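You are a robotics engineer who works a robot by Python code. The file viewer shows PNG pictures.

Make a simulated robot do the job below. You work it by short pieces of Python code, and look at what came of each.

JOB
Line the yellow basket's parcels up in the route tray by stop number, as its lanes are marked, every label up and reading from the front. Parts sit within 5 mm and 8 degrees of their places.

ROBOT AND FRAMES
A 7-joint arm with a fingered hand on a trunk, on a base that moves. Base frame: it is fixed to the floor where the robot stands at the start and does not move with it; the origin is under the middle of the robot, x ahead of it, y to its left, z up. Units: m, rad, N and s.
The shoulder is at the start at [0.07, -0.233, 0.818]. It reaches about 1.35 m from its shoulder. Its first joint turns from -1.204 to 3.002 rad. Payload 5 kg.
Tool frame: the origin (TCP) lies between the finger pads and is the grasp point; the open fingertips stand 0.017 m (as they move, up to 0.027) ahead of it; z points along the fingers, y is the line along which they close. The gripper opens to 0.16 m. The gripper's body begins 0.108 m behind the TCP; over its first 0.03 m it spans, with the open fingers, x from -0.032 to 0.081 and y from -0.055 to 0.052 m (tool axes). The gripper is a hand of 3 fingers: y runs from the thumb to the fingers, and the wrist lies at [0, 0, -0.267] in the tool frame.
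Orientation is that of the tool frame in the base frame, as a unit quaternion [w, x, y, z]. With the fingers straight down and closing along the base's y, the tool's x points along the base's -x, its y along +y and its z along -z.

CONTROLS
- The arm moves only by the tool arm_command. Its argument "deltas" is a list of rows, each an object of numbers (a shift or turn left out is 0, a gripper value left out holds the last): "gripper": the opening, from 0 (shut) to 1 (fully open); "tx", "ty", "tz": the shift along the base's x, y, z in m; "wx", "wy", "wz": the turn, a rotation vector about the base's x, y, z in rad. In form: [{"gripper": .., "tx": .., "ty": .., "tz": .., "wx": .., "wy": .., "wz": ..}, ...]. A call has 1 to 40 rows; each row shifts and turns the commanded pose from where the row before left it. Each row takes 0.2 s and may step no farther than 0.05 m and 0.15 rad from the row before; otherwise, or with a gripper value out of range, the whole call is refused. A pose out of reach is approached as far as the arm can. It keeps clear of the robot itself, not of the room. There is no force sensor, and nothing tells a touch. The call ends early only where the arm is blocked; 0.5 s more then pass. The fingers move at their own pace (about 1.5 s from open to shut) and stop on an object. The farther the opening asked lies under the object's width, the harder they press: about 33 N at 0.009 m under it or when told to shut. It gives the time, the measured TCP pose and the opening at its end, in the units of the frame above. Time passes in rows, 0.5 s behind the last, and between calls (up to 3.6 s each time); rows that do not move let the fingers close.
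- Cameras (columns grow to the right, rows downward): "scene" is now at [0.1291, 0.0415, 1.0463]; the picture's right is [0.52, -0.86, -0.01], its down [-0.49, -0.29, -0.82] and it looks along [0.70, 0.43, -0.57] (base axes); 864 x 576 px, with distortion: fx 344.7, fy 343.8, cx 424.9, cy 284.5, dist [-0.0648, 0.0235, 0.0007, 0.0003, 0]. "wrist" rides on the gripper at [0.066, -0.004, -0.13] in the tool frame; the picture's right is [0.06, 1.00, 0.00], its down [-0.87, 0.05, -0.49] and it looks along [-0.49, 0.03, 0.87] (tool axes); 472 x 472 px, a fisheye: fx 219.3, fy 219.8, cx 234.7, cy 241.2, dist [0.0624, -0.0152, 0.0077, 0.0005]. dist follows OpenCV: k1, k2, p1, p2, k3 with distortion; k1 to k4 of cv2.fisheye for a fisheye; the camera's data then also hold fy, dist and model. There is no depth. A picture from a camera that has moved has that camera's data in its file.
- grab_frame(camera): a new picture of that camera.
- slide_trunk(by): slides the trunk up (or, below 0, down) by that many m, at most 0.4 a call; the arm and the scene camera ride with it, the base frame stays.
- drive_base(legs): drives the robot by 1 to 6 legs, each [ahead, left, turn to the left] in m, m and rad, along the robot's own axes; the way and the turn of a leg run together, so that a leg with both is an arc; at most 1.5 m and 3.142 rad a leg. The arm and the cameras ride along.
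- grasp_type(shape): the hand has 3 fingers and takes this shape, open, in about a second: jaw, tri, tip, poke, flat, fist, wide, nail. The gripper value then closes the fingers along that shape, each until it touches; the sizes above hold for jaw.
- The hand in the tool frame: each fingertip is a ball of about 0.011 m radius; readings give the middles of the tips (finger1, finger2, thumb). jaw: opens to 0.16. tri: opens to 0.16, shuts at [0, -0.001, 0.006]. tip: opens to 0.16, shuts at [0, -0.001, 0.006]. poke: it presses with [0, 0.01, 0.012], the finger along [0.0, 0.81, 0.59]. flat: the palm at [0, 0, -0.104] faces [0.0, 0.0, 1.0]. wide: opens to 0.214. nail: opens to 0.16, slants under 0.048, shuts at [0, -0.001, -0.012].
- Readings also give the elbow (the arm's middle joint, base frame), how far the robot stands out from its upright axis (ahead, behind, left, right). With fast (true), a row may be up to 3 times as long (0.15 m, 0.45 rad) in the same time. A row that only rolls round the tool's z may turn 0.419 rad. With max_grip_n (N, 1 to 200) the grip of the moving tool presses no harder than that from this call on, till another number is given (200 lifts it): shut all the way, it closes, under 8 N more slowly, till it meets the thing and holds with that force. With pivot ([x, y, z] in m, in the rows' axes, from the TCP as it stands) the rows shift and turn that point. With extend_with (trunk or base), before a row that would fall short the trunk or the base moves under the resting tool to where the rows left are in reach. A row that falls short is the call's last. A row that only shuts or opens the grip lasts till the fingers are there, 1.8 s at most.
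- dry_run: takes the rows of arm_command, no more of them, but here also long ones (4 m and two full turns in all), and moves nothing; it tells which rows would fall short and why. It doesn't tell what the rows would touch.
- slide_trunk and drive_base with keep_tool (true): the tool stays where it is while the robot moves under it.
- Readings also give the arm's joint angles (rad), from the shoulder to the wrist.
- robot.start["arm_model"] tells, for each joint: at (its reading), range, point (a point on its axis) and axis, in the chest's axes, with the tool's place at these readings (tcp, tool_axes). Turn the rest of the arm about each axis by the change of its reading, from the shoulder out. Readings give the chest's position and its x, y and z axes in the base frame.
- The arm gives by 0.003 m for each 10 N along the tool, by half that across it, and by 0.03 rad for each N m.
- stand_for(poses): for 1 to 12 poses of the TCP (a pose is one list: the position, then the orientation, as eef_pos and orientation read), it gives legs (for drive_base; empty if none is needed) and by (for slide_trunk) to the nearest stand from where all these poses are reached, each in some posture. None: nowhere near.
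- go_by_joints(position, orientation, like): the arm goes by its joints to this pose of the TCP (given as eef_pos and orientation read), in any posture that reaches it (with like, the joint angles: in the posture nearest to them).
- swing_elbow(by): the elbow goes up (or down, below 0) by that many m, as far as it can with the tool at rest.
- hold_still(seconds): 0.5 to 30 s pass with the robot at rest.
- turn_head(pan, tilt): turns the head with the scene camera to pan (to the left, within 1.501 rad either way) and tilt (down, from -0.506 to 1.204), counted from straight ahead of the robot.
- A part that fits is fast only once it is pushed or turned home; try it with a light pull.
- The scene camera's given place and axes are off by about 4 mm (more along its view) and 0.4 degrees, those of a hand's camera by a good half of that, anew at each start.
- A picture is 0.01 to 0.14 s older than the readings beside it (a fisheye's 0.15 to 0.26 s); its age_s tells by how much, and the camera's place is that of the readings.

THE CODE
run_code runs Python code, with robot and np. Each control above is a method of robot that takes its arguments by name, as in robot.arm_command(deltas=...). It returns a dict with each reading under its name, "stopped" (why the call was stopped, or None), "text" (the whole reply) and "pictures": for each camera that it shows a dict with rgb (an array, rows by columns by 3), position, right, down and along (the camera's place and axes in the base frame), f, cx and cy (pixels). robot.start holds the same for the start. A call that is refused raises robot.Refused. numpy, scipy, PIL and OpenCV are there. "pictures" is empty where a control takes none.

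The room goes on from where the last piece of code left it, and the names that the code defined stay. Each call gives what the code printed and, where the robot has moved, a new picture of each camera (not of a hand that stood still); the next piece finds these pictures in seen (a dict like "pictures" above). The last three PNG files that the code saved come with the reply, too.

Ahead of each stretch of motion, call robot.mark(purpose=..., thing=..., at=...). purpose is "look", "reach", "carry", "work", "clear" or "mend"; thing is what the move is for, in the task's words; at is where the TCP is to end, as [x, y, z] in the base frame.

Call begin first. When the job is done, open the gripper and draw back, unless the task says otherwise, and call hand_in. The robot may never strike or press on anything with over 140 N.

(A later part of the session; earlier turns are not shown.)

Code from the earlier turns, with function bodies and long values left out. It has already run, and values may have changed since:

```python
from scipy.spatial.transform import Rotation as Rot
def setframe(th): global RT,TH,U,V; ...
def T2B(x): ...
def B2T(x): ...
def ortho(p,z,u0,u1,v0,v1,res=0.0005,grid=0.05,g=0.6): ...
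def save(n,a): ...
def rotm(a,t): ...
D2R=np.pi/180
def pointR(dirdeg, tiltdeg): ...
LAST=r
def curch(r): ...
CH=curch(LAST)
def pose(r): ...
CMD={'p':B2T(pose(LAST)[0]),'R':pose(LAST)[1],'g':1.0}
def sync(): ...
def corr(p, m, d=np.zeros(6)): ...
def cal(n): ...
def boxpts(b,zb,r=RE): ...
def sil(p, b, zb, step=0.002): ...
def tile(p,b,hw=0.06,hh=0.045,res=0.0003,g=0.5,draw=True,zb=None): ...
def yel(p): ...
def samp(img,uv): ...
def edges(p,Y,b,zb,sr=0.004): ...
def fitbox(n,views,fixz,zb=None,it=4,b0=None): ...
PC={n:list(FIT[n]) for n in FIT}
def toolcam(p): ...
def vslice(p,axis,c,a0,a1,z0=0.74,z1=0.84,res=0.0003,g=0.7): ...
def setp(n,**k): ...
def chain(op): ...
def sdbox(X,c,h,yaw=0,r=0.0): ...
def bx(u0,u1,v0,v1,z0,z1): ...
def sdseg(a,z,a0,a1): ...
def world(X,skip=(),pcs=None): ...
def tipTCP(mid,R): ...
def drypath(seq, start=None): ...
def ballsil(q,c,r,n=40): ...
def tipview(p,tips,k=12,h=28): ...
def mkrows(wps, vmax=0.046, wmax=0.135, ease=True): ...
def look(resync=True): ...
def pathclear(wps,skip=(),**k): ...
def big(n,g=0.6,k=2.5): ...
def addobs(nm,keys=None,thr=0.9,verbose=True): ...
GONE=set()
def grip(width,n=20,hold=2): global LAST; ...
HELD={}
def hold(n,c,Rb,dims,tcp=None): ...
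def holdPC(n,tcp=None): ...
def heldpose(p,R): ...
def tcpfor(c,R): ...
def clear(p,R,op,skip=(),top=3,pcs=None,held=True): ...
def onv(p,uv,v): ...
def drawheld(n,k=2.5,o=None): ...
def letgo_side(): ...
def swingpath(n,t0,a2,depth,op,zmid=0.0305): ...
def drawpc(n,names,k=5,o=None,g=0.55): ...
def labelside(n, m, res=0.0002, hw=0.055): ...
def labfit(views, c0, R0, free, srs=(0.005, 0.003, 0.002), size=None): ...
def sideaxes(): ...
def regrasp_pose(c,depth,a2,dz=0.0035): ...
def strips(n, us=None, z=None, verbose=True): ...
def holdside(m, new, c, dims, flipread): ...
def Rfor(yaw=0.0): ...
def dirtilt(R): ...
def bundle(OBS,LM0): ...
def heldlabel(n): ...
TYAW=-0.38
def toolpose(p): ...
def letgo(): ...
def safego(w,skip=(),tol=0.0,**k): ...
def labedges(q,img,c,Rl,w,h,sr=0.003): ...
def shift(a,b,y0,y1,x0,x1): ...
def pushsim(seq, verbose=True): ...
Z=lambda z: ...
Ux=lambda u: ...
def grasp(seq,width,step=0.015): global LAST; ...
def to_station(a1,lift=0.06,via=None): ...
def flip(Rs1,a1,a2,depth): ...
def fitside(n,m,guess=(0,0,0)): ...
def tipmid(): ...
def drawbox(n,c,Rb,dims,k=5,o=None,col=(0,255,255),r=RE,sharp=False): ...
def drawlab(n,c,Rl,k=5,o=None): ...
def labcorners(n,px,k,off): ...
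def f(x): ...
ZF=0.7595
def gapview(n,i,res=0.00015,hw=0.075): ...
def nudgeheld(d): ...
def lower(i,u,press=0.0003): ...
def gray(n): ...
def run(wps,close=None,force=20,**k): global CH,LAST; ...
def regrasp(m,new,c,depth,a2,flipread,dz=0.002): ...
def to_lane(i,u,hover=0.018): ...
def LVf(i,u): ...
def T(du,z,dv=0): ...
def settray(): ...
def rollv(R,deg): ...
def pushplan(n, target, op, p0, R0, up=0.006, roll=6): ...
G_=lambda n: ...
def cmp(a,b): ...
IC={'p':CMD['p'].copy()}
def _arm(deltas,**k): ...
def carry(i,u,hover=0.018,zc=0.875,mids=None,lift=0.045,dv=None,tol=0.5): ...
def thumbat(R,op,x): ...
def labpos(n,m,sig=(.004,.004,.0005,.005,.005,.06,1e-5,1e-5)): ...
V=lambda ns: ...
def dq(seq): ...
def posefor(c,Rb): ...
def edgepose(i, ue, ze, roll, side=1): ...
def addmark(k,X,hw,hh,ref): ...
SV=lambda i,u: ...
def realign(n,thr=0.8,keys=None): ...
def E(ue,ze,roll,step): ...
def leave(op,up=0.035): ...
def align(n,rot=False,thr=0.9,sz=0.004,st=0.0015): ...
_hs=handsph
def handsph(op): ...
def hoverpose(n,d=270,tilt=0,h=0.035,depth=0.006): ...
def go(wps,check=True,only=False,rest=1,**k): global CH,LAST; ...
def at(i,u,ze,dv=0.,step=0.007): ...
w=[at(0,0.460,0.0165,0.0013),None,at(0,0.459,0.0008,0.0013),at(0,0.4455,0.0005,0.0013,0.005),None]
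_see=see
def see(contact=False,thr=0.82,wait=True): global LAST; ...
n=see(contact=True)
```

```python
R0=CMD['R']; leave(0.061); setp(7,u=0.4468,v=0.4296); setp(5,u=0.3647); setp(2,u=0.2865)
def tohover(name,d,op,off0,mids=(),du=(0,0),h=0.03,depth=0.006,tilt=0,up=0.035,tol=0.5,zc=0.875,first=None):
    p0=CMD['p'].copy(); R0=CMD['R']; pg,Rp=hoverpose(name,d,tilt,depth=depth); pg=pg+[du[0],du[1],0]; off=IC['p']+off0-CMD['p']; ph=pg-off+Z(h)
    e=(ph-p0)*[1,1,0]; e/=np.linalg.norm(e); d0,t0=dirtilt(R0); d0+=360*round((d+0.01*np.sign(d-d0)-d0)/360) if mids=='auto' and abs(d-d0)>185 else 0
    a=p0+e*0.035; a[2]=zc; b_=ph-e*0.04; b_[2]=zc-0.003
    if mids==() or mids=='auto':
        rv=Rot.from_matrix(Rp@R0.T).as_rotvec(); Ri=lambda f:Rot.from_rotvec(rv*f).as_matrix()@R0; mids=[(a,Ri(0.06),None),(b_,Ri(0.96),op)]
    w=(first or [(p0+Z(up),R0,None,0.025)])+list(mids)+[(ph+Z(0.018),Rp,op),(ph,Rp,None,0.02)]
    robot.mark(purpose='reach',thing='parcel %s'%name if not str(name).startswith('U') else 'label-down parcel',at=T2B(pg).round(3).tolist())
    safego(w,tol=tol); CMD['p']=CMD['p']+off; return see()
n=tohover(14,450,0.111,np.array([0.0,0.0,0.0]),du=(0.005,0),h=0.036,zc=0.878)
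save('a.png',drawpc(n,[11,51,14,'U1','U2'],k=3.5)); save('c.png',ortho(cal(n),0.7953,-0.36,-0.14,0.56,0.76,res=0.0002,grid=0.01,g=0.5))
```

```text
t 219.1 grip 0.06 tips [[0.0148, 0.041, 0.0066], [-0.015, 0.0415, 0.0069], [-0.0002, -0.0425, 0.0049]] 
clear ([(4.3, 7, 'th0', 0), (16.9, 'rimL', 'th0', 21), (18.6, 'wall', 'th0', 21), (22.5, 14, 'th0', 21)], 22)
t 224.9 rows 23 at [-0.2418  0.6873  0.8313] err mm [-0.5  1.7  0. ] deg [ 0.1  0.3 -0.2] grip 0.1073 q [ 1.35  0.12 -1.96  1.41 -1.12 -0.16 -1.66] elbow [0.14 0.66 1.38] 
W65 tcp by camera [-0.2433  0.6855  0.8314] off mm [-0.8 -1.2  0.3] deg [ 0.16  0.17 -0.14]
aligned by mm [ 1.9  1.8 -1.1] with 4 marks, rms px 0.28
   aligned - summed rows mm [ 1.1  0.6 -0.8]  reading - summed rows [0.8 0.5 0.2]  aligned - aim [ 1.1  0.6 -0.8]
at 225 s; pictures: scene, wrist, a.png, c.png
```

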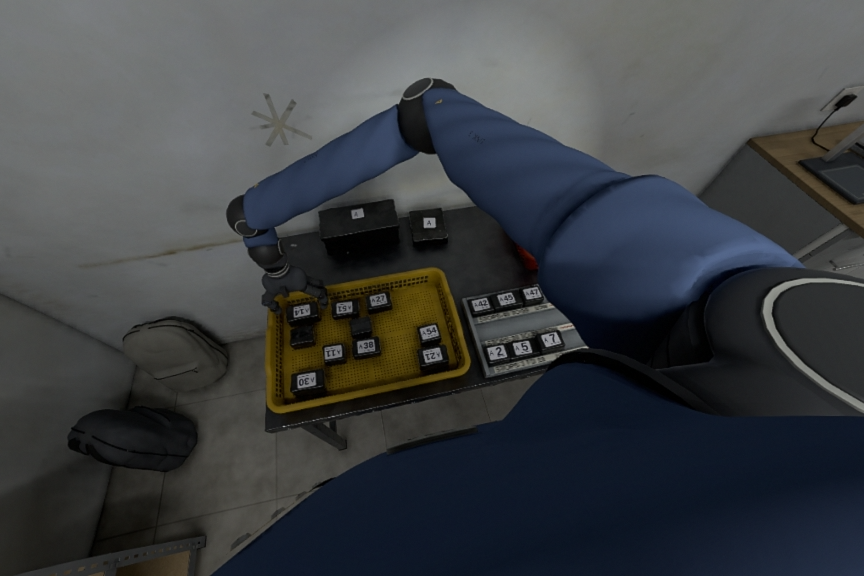

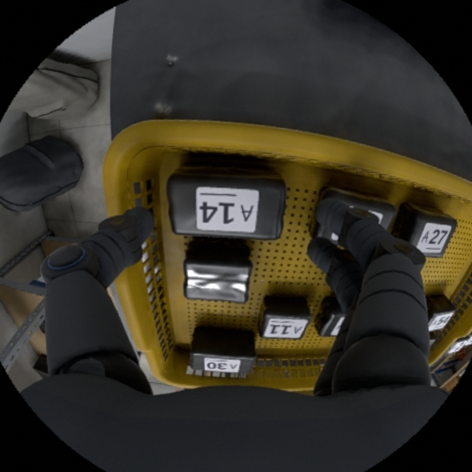

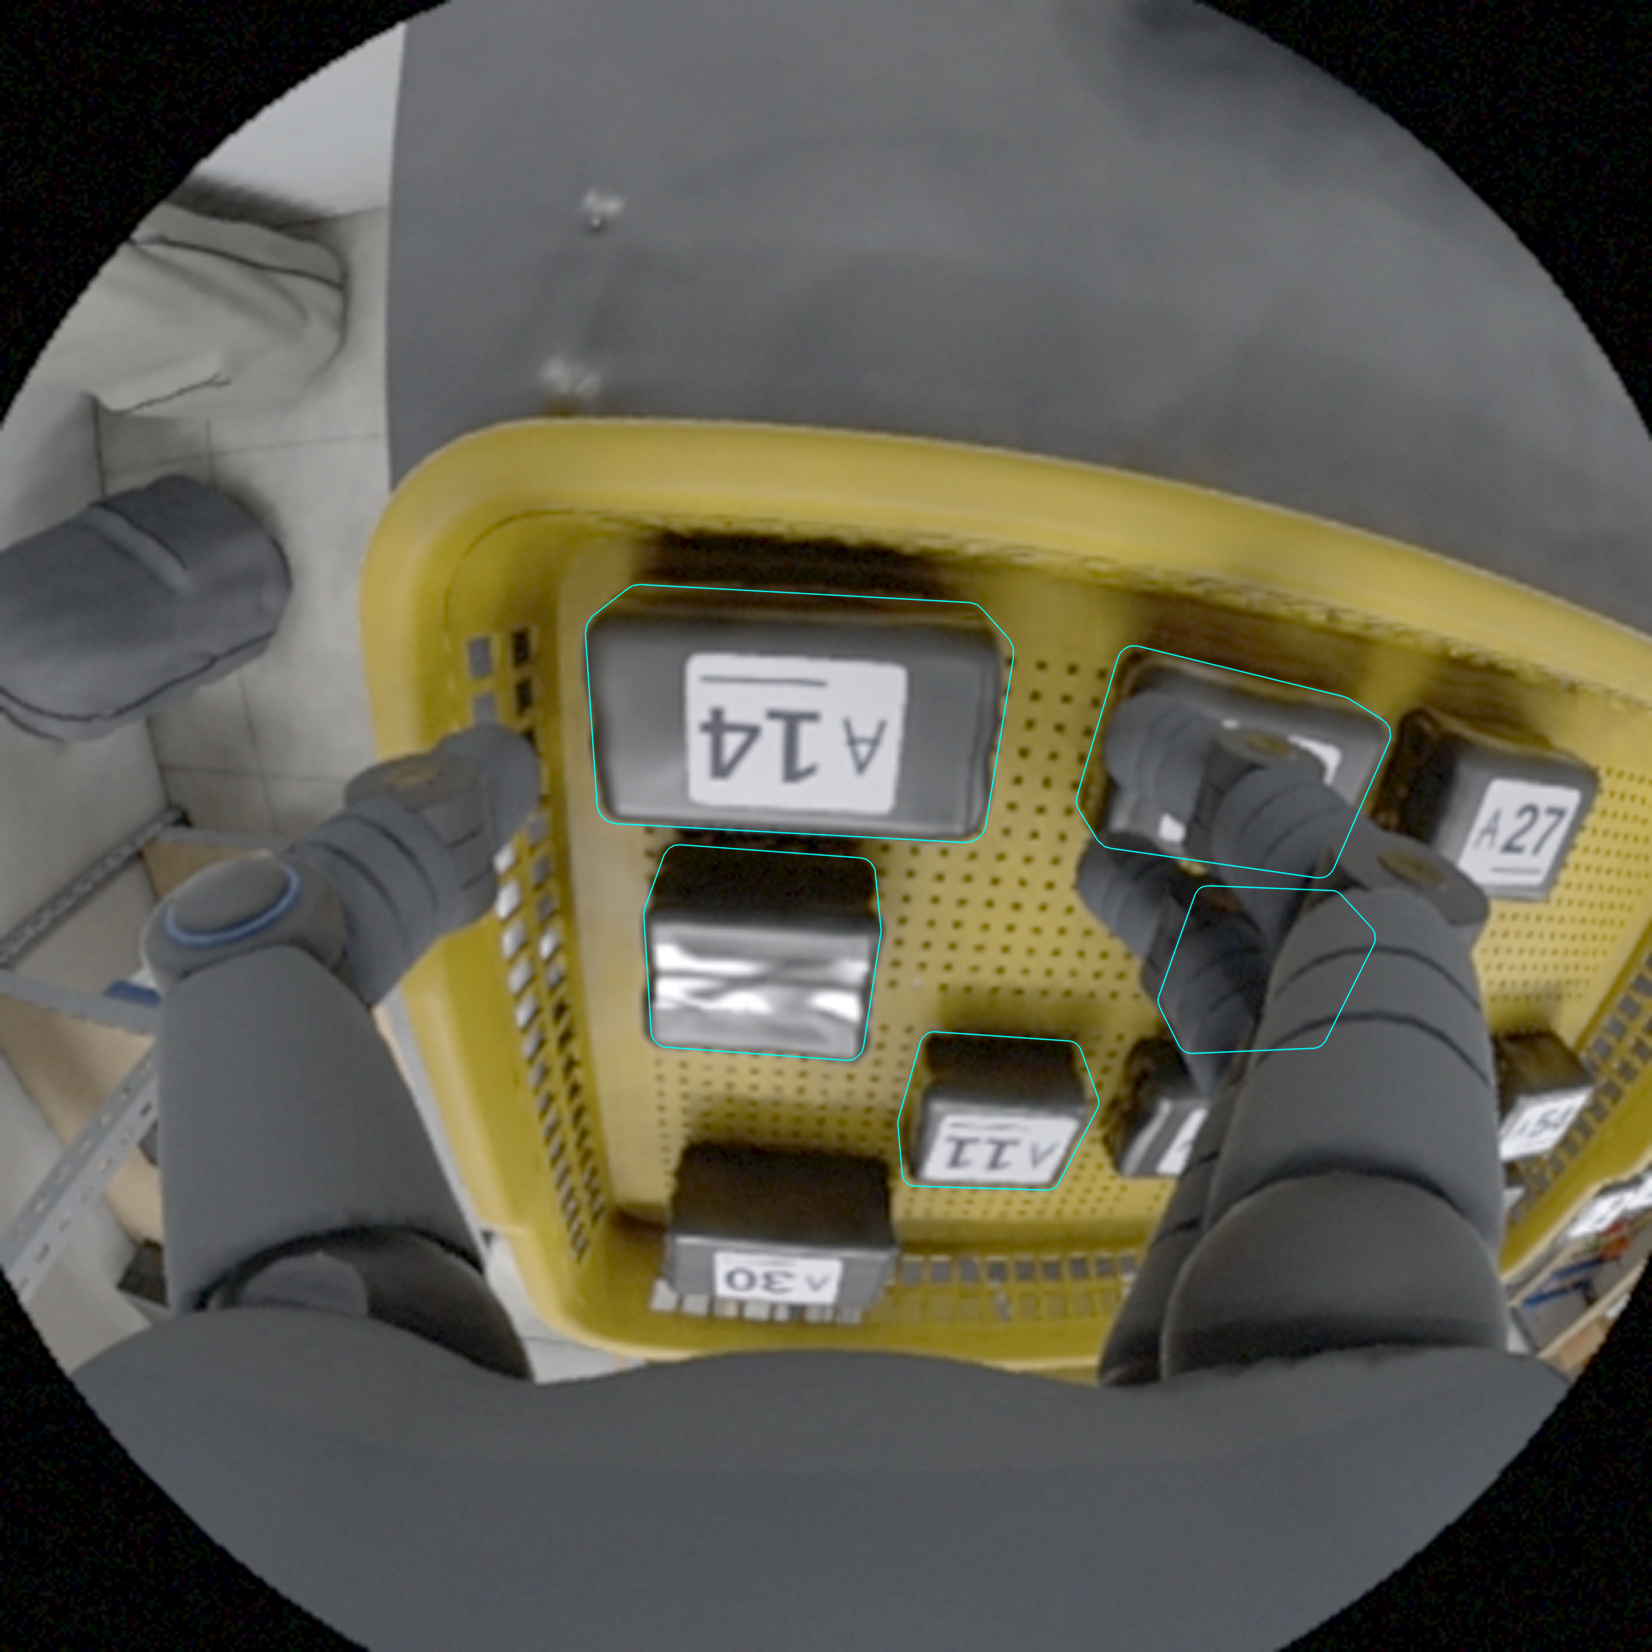

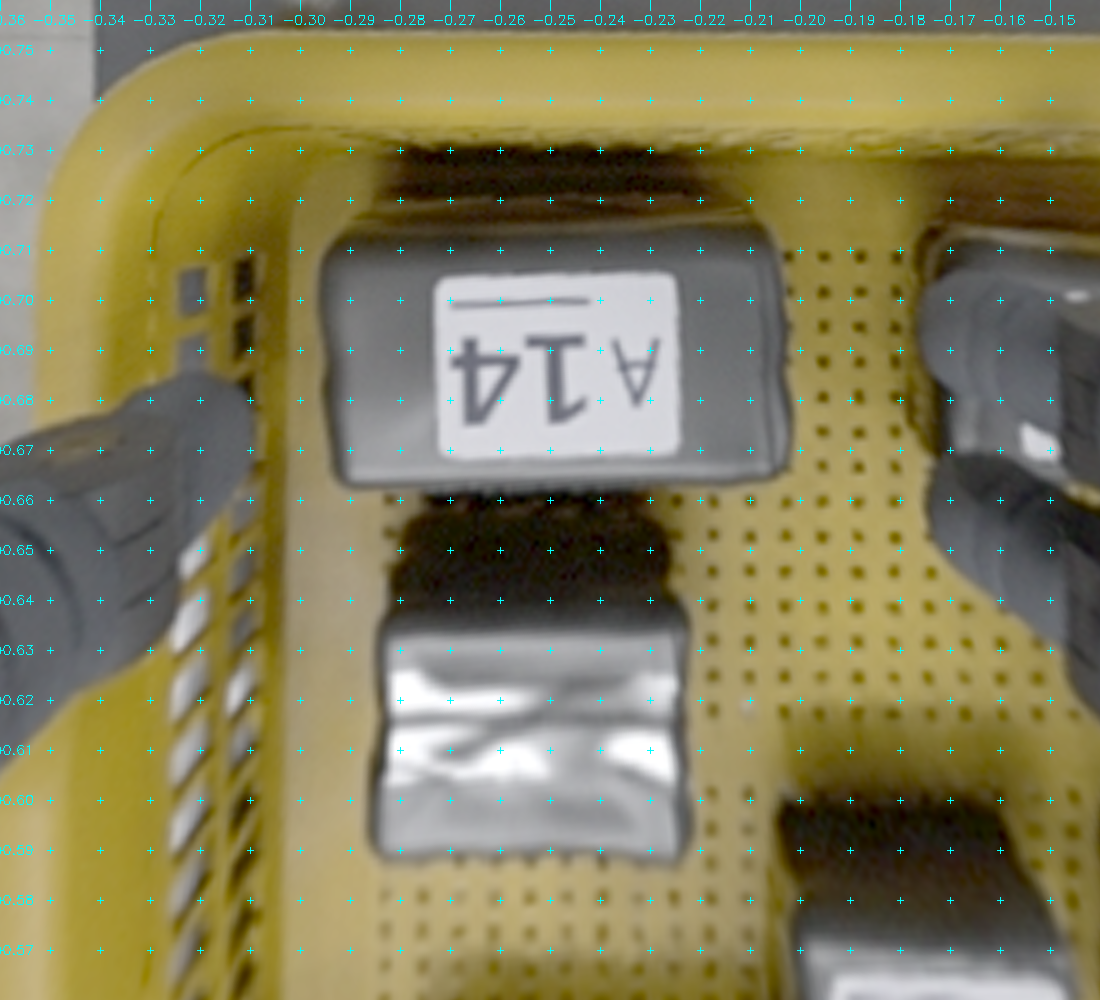

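```python
print(LAST['fingertips']); setp(14,u=-0.2487,v=0.6872,L=0.0955,yaw=1.2,top=0.7955)
pg,Rp=hoverpose(14,450,depth=0.0065); pg=pg+[0.004,0,0]; print(clear(pg,Rp,0.1073,top=5))
assert clear(pg,Rp,0.1073,top=1)[0][0]>0.3
robot.mark(purpose='reach',thing='parcel 14',at=T2B(pg).round(3).tolist())
r=run([(pg+Z(0.018),Rp,None,0.02),(pg,Rp,None,0.009)],close=0.0955-0.011); GONE.add(('lab',14))
n=see(wait=False); PC[14][0]+=0.004; lp=labpos(n,14); holdPC(14)
save('a.png',drawheld(n,3.5)); save('c.png',ortho(cal(n),0.7955,-0.32,-0.17,0.63,0.75,res=0.00015,grid=0.01,g=0.5))
```

```text
[[0.0146, 0.0648, 0.0065], [-0.0146, 0.0661, 0.0071], [0.0006, -0.0671, 0.0049]]
[(1.7, 14, 'th0'), (2.8, 'wall', 'th0'), (5.0, 'rimL', 'th1'), (8.3, 51, 'f20'), (19.3, 'rimB', 'f10')]
t 227.4 rows 6 at [-0.245   0.6871  0.7967] grip 0.0902 tips [[15.3, 56.9, 5.7], [-15.1, 57.3, 6.0], [0.0, -55.6, 5.2]] q [ 1.32  0.11 -1.98  1.35 -1.08 -0.16 -1.7 ] 
W66 tcp by camera [-0.2455  0.6864  0.797 ] off mm [-1.8 -0.8  2.2] deg [ 0.27  0.17 -0.16]
aligned by mm [ 0.7  1.5 -0.8] with 2 marks, rms px 0.2
   aligned - summed rows mm [-0.1  1.3  0.5]  reading - summed rows [-0.2  0.5  1.1]  aligned - aim [-1.1  0.7  1.3]
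14 label [-0.245   0.6878  0.7959] turn [ 0.1 -0.   1.2] [[12, 12, 12, 12]]
held 14 centre in tool mm [-0.8  0.2 21.9] dims [0.0955 0.053  0.0425]
at 227 s; pictures: scene, wrist, a.png, c.png
```

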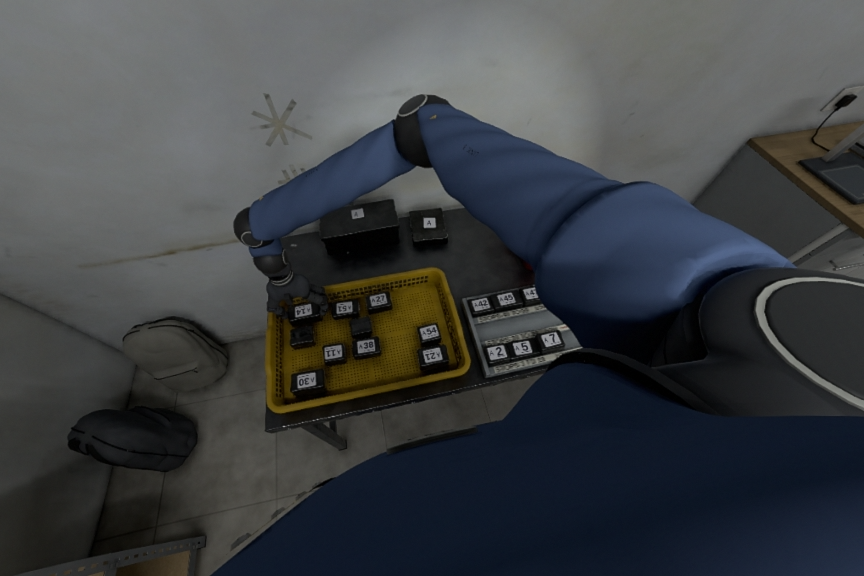

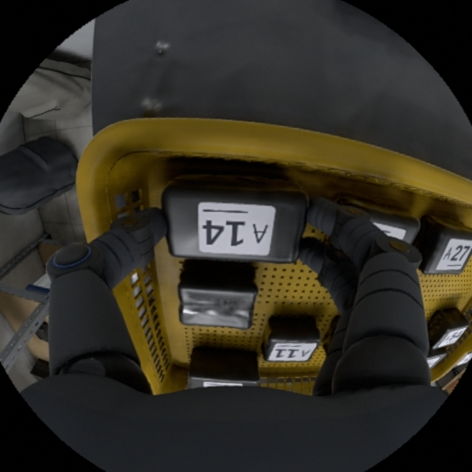

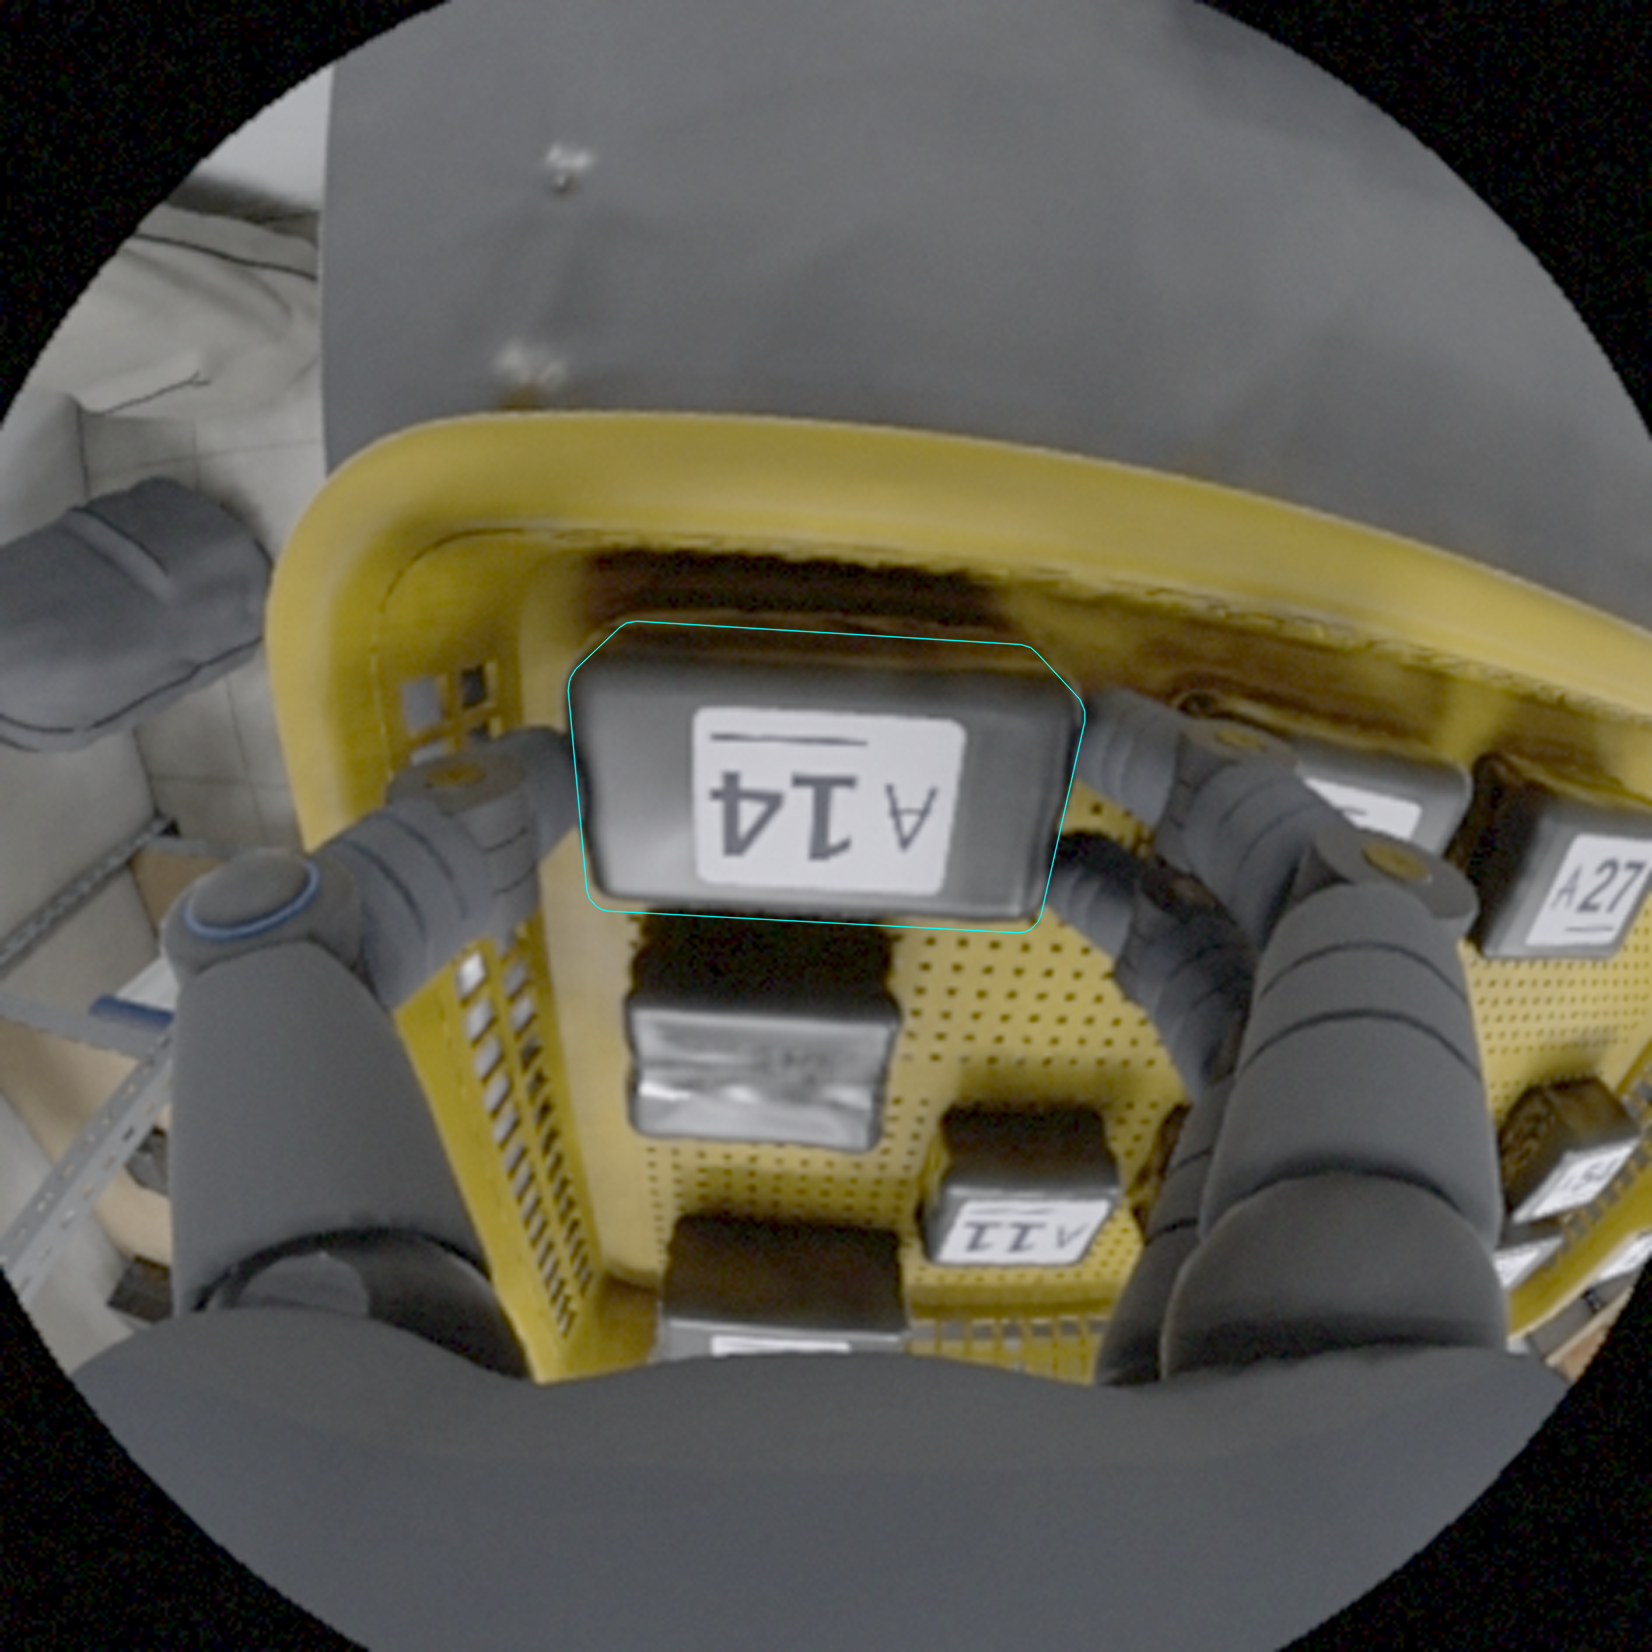

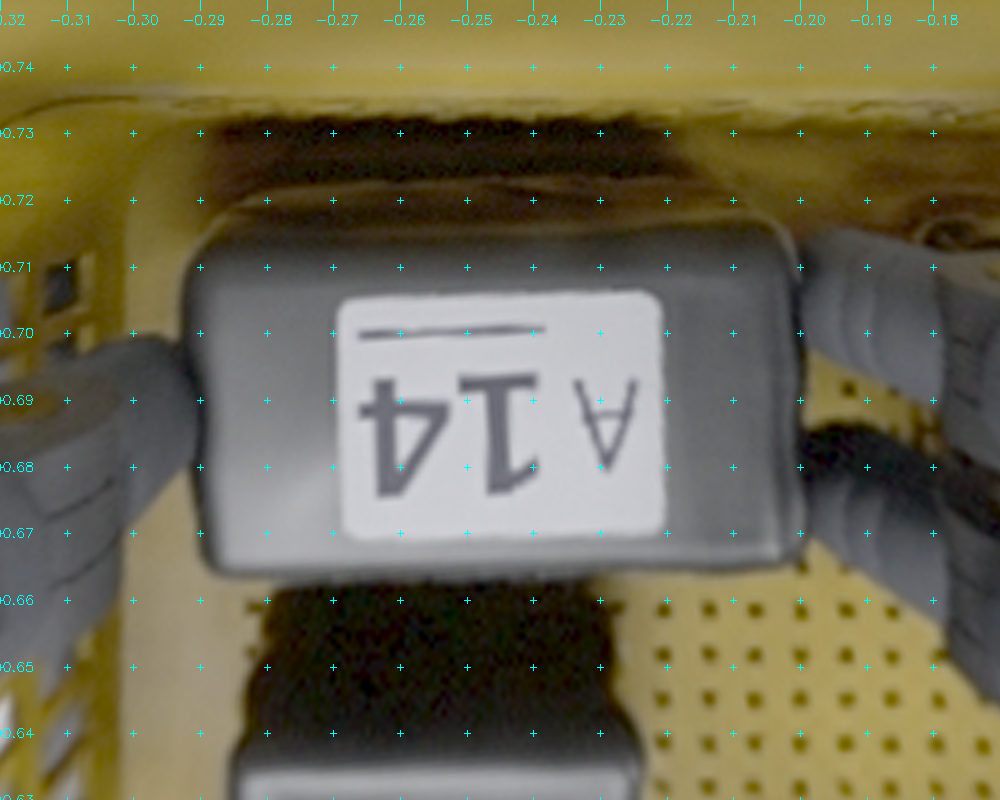

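```python
nudgeheld([-0.0005,0.0009,0]); HELD['dims'][0]=0.095
def turnheld(): HELD['R']=HELD['R']@np.diag([-1,-1,1.])
turnheld(); setp(18,top=0.7905)
ph,Rh=edgepose(0,0.6075,0.036,-4); p0=CMD['p'].copy(); R0=CMD['R']; print(ph,dirtilt(Rh))
w=[(p0+[0.002,0,0.055],R0,None,0.028),(p0+[0.04,-0.015,0.092],pointR(443,0),None),((0.16,0.55,0.895),pointR(360,0),None),(ph+[-0.035,0.01,0.045],rollv(pointR(276,0),-3),None),(ph+Z(0.018),Rh,None,0.03),(ph,Rh,None,0.015)]
robot.mark(purpose='carry',thing='parcel 14',at=T2B(edgepose(0,0.651,0,0)[0]).round(3).tolist())
safego(w); n=see(); heldlabel(n); labpos(n,7); labpos(n,18)
save('a.png',drawpc(n,[7,18],k=3.5,o=drawheld(n,3.5))); save('b.png',gapview(n,0,hw=0.12))
```

```text
[0.5568 0.4273 0.8352] (np.float64(269.5), np.float64(0.2))
clear ([(3.9, 'wall', 'held', 0), (10.6, 18, 'held', 29), (13.7, 'bfloor', 'held', 0), (16.8, 'table', 'held', 0)], 30)
t 234.4 rows 31 at [0.5562 0.4269 0.8369] err mm [-0.6 -0.4  1.7] deg [0.2 0.2 0.4] grip 0.0901 q [ 1.06  1.62 -1.95  2.09 -0.78 -0.44  0.52] elbow [0.77 0.23 1.5 ] 
W67 tcp by camera [0.5568 0.426  0.837 ] off mm [ 0.1 -1.3  1.8] deg [0.19 0.23 0.41]
aligned by mm [-0.6  0.4 -2.4] with 11 marks, rms px 0.26
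   aligned - summed rows mm [-0.6  0.5 -0.1]  reading - summed rows [-0.6  0.9  2.3]  aligned - aim [-0.5 -0.9 -0.6]
label at [0.5567 0.4263 0.8345] off model mm [-0.6  0.5 -1.9] turn deg [ 0.3 -3.8 -0. ] [[12, 12, 12, 12]]
7 label [0.448  0.4291 0.8063] turn [0. 0. 1.] [[0, 7, 0, 10]]
18 label [0.6471 0.4246 0.7908] turn [-0.   0.1  1. ] [[11, 5, 3, 12]]
held centre [0.558  0.4264 0.8127] off lane middle mm -0.7 bottom over divider mm 19.0
at 235 s; pictures: scene, wrist, a.png, b.png
```

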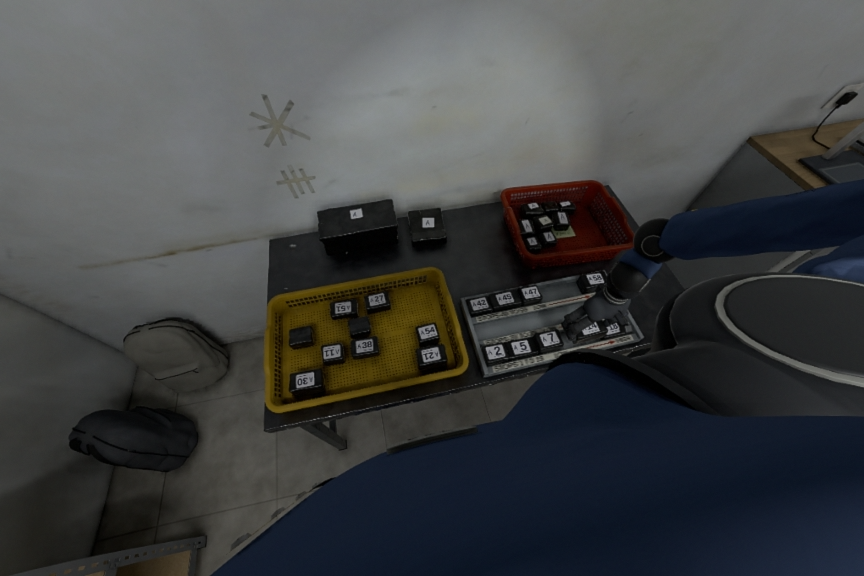

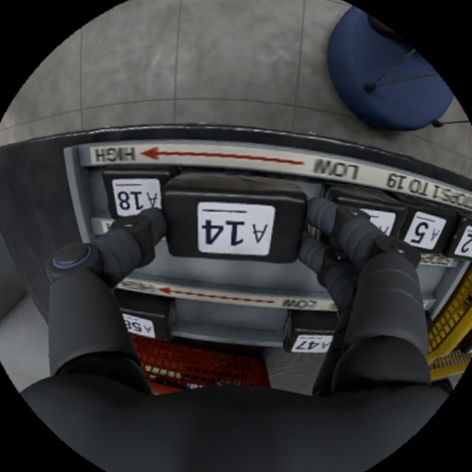

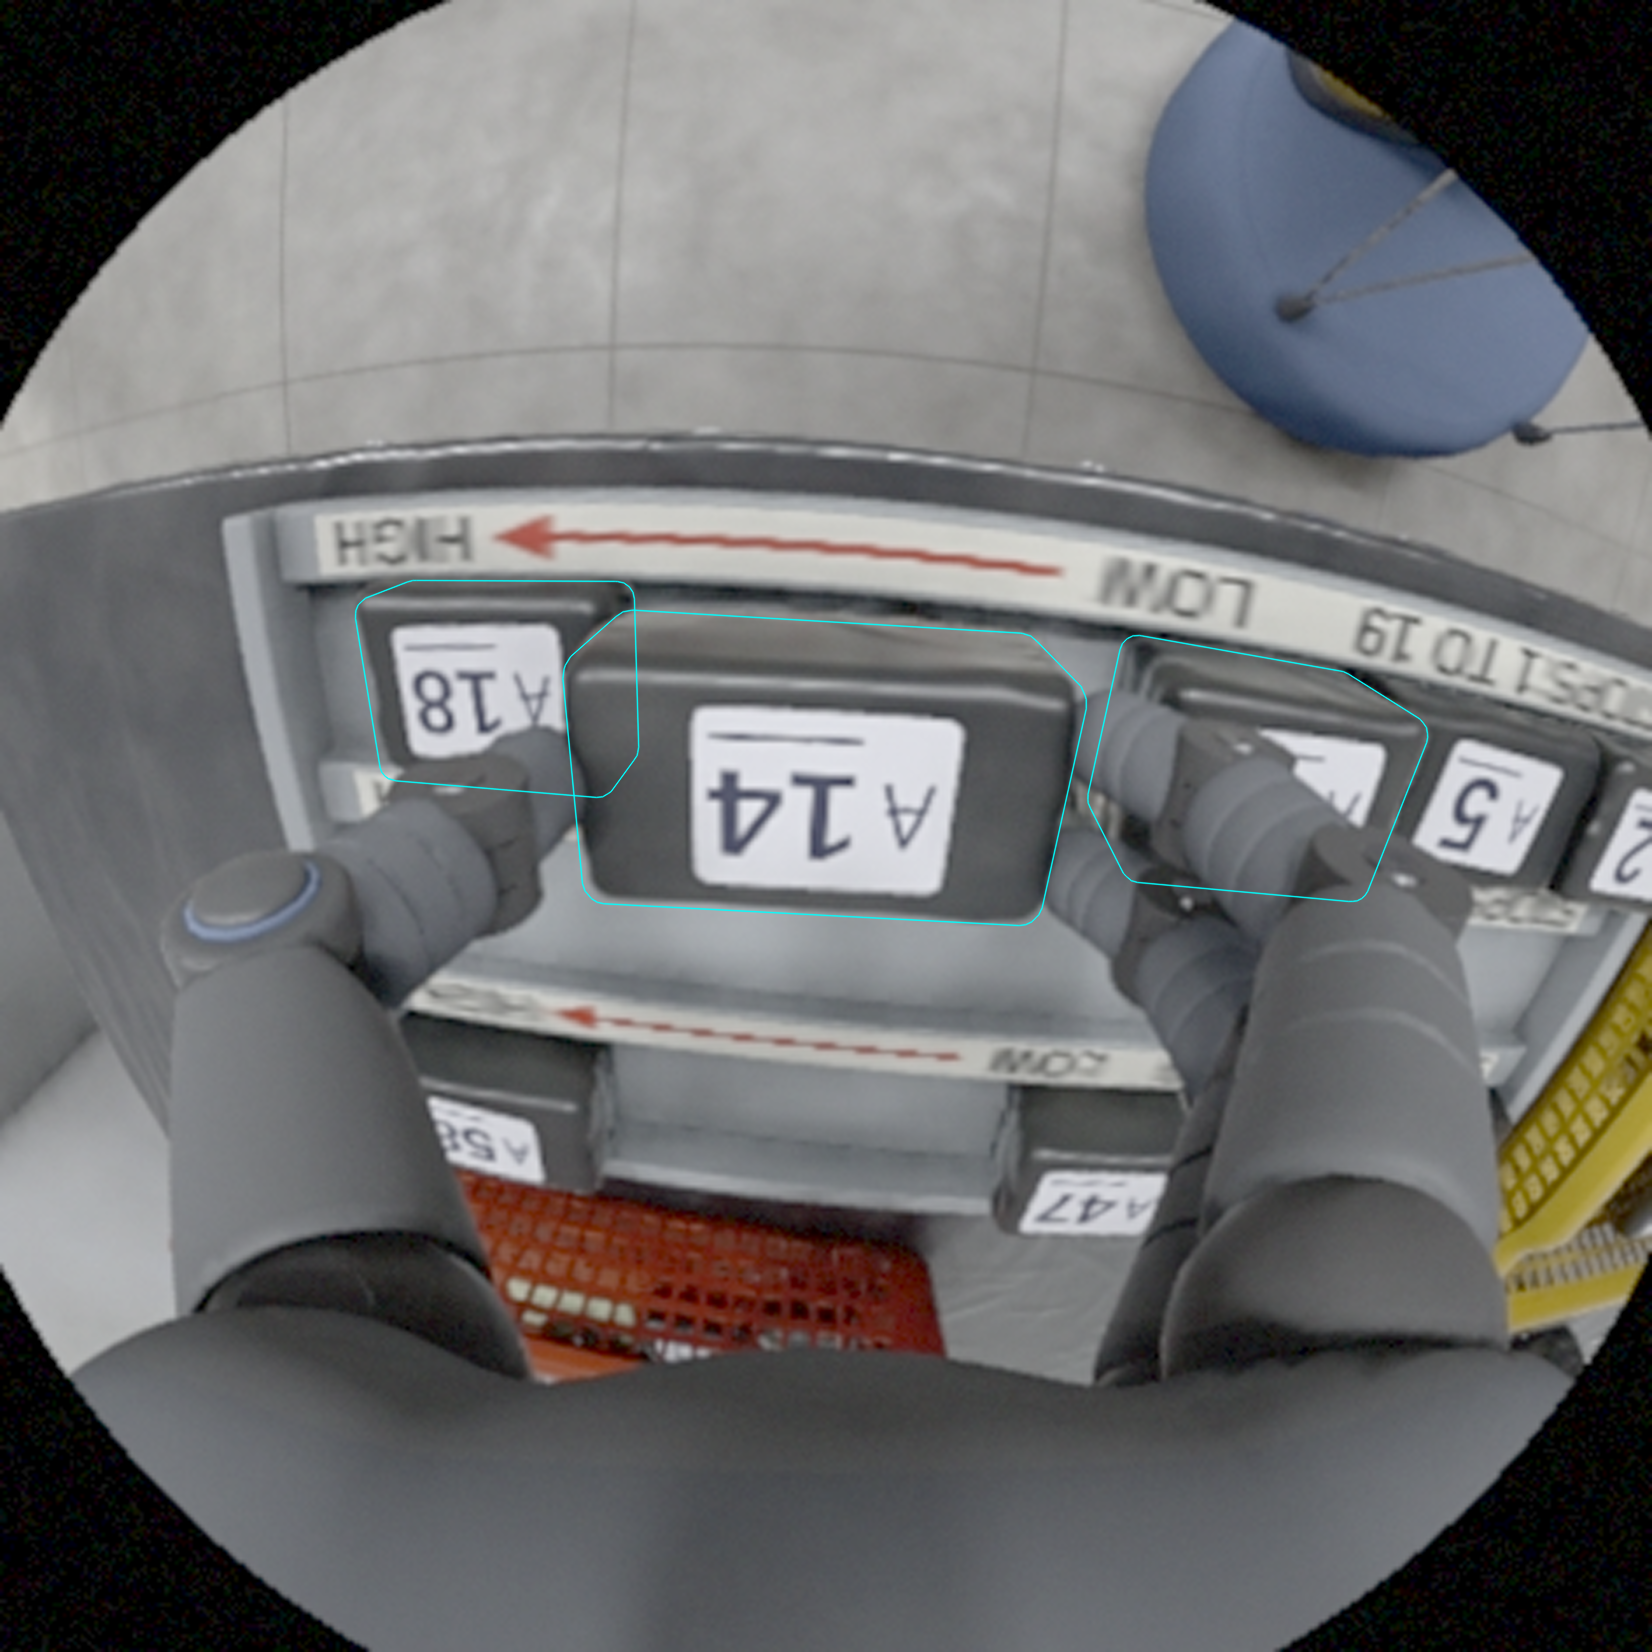

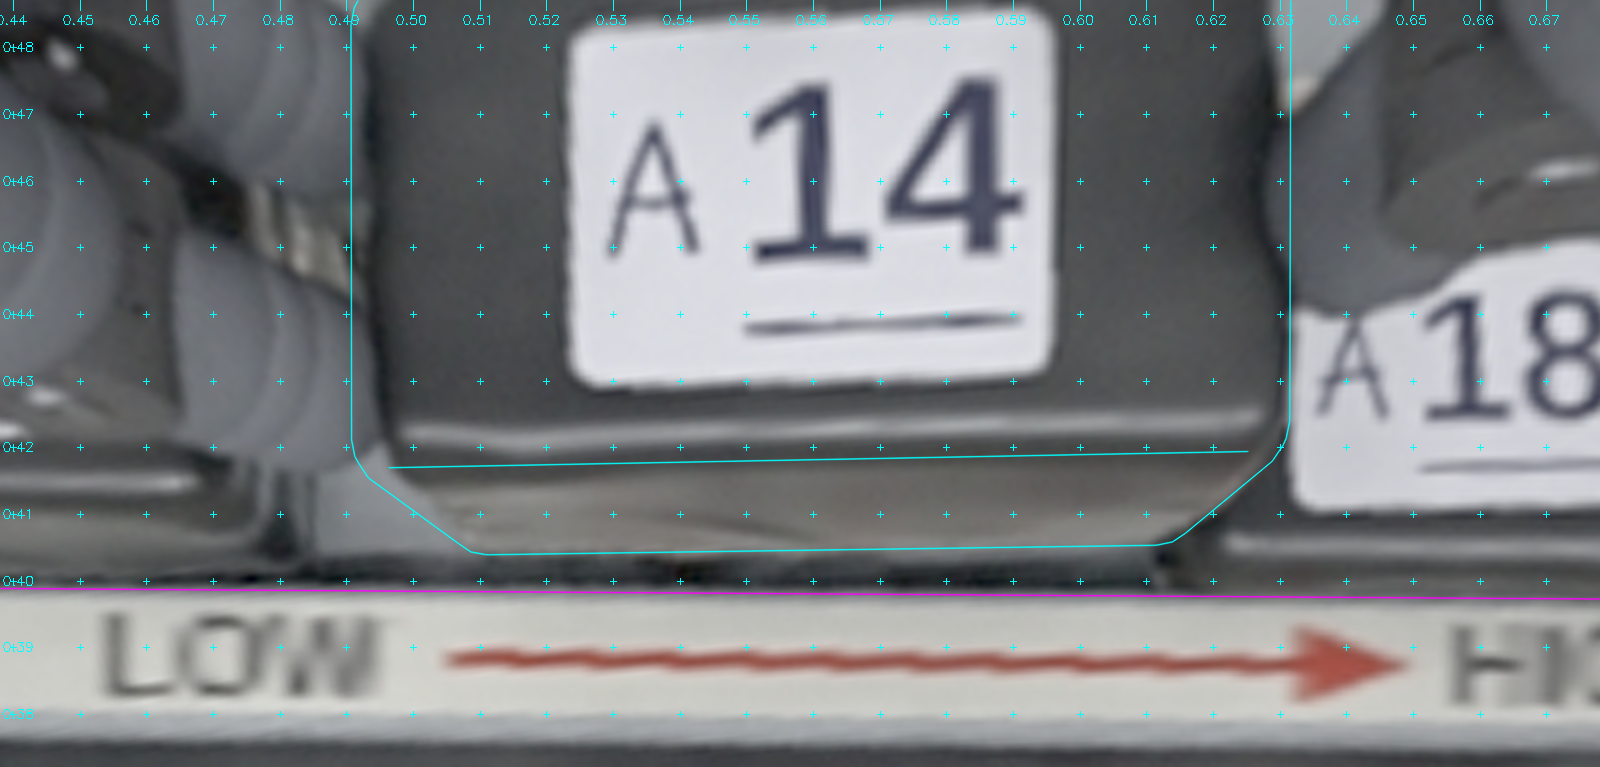

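```python
setp(18,u=0.6482,v=0.4255); dv=np.array([0,0.0006,0])
w=[E(0.6062,0.0225,-4,0.008),E(0.6068,0.0165,-4,0.006),E(0.626,0.0095,-4,0.008),E(0.6520,0.0082,-4,0.007),E(0.6518,0.0066,-4,0.005)]
print(pathclear(w,ease=False,skip=(18,)))
pcs={k:list(v) for k,v in PC.items()}; pcs[18][0]=0.687; print(clear(w[-1][0],w[-1][1],0.09,pcs=pcs,held=False))
run(w); PC[18][0]=0.6869; n=see(contact=True); heldlabel(n); labpos(n,18); print(LAST['fingertips'])
save('a.png',drawpc(n,[7,18],k=3.5,o=drawheld(n,3.5))); save('b.png',gapview(n,0,hw=0.13))
```

```text
([(0.2, 'trayfloor', 'held', 11), (1.6, 'div1', 'held', 8), (2.6, 'div2', 'held', 3), (6.7, 7, 'f20', 3)], 12)
[(2.1, 18, 'th0'), (16.1, 'div2', 'f20'), (16.2, 'div1', 'f10')]
t 237.6 rows 12 at [0.6009 0.4283 0.8081] grip 0.0901 tips [[14.8, 57.6, 5.9], [-15.3, 56.9, 6.0], [0.0, -55.6, 5.2]] q [ 1.01  1.61 -1.96  1.99 -0.7  -0.38  0.44] 
W68 tcp by camera [0.601  0.4261 0.8083] off mm [-0.  -1.5  2.5] deg [ 0.05  0.12 -0.08]
aligned by mm [-0.8  0.9 -2.5] with 11 marks, rms px 0.29
   aligned - summed rows mm [-1.4 -0.1 -0.1]  reading - summed rows [-0.5  1.   2. ]  aligned - aim [-0.8 -0.6  0. ]
label at [0.6004 0.4269 0.8058] off model mm [-1.1  1.  -1.9] turn deg [ 0.1 -3.8 -0.7] [[12, 12, 12, 12]]
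18 label [0.683  0.4251 0.7911] turn [ 0.  -0.   0.4] [[12, 0, 0, 12]]
[[0.0148, 0.0576, 0.0059], [-0.0153, 0.0569, 0.006], [0.0, -0.0556, 0.0052]]
held centre [0.6021 0.4269 0.784 ] off lane middle mm 0.0 bottom over divider mm -9.8
at 238 s; pictures: scene, wrist, a.png, b.png
```

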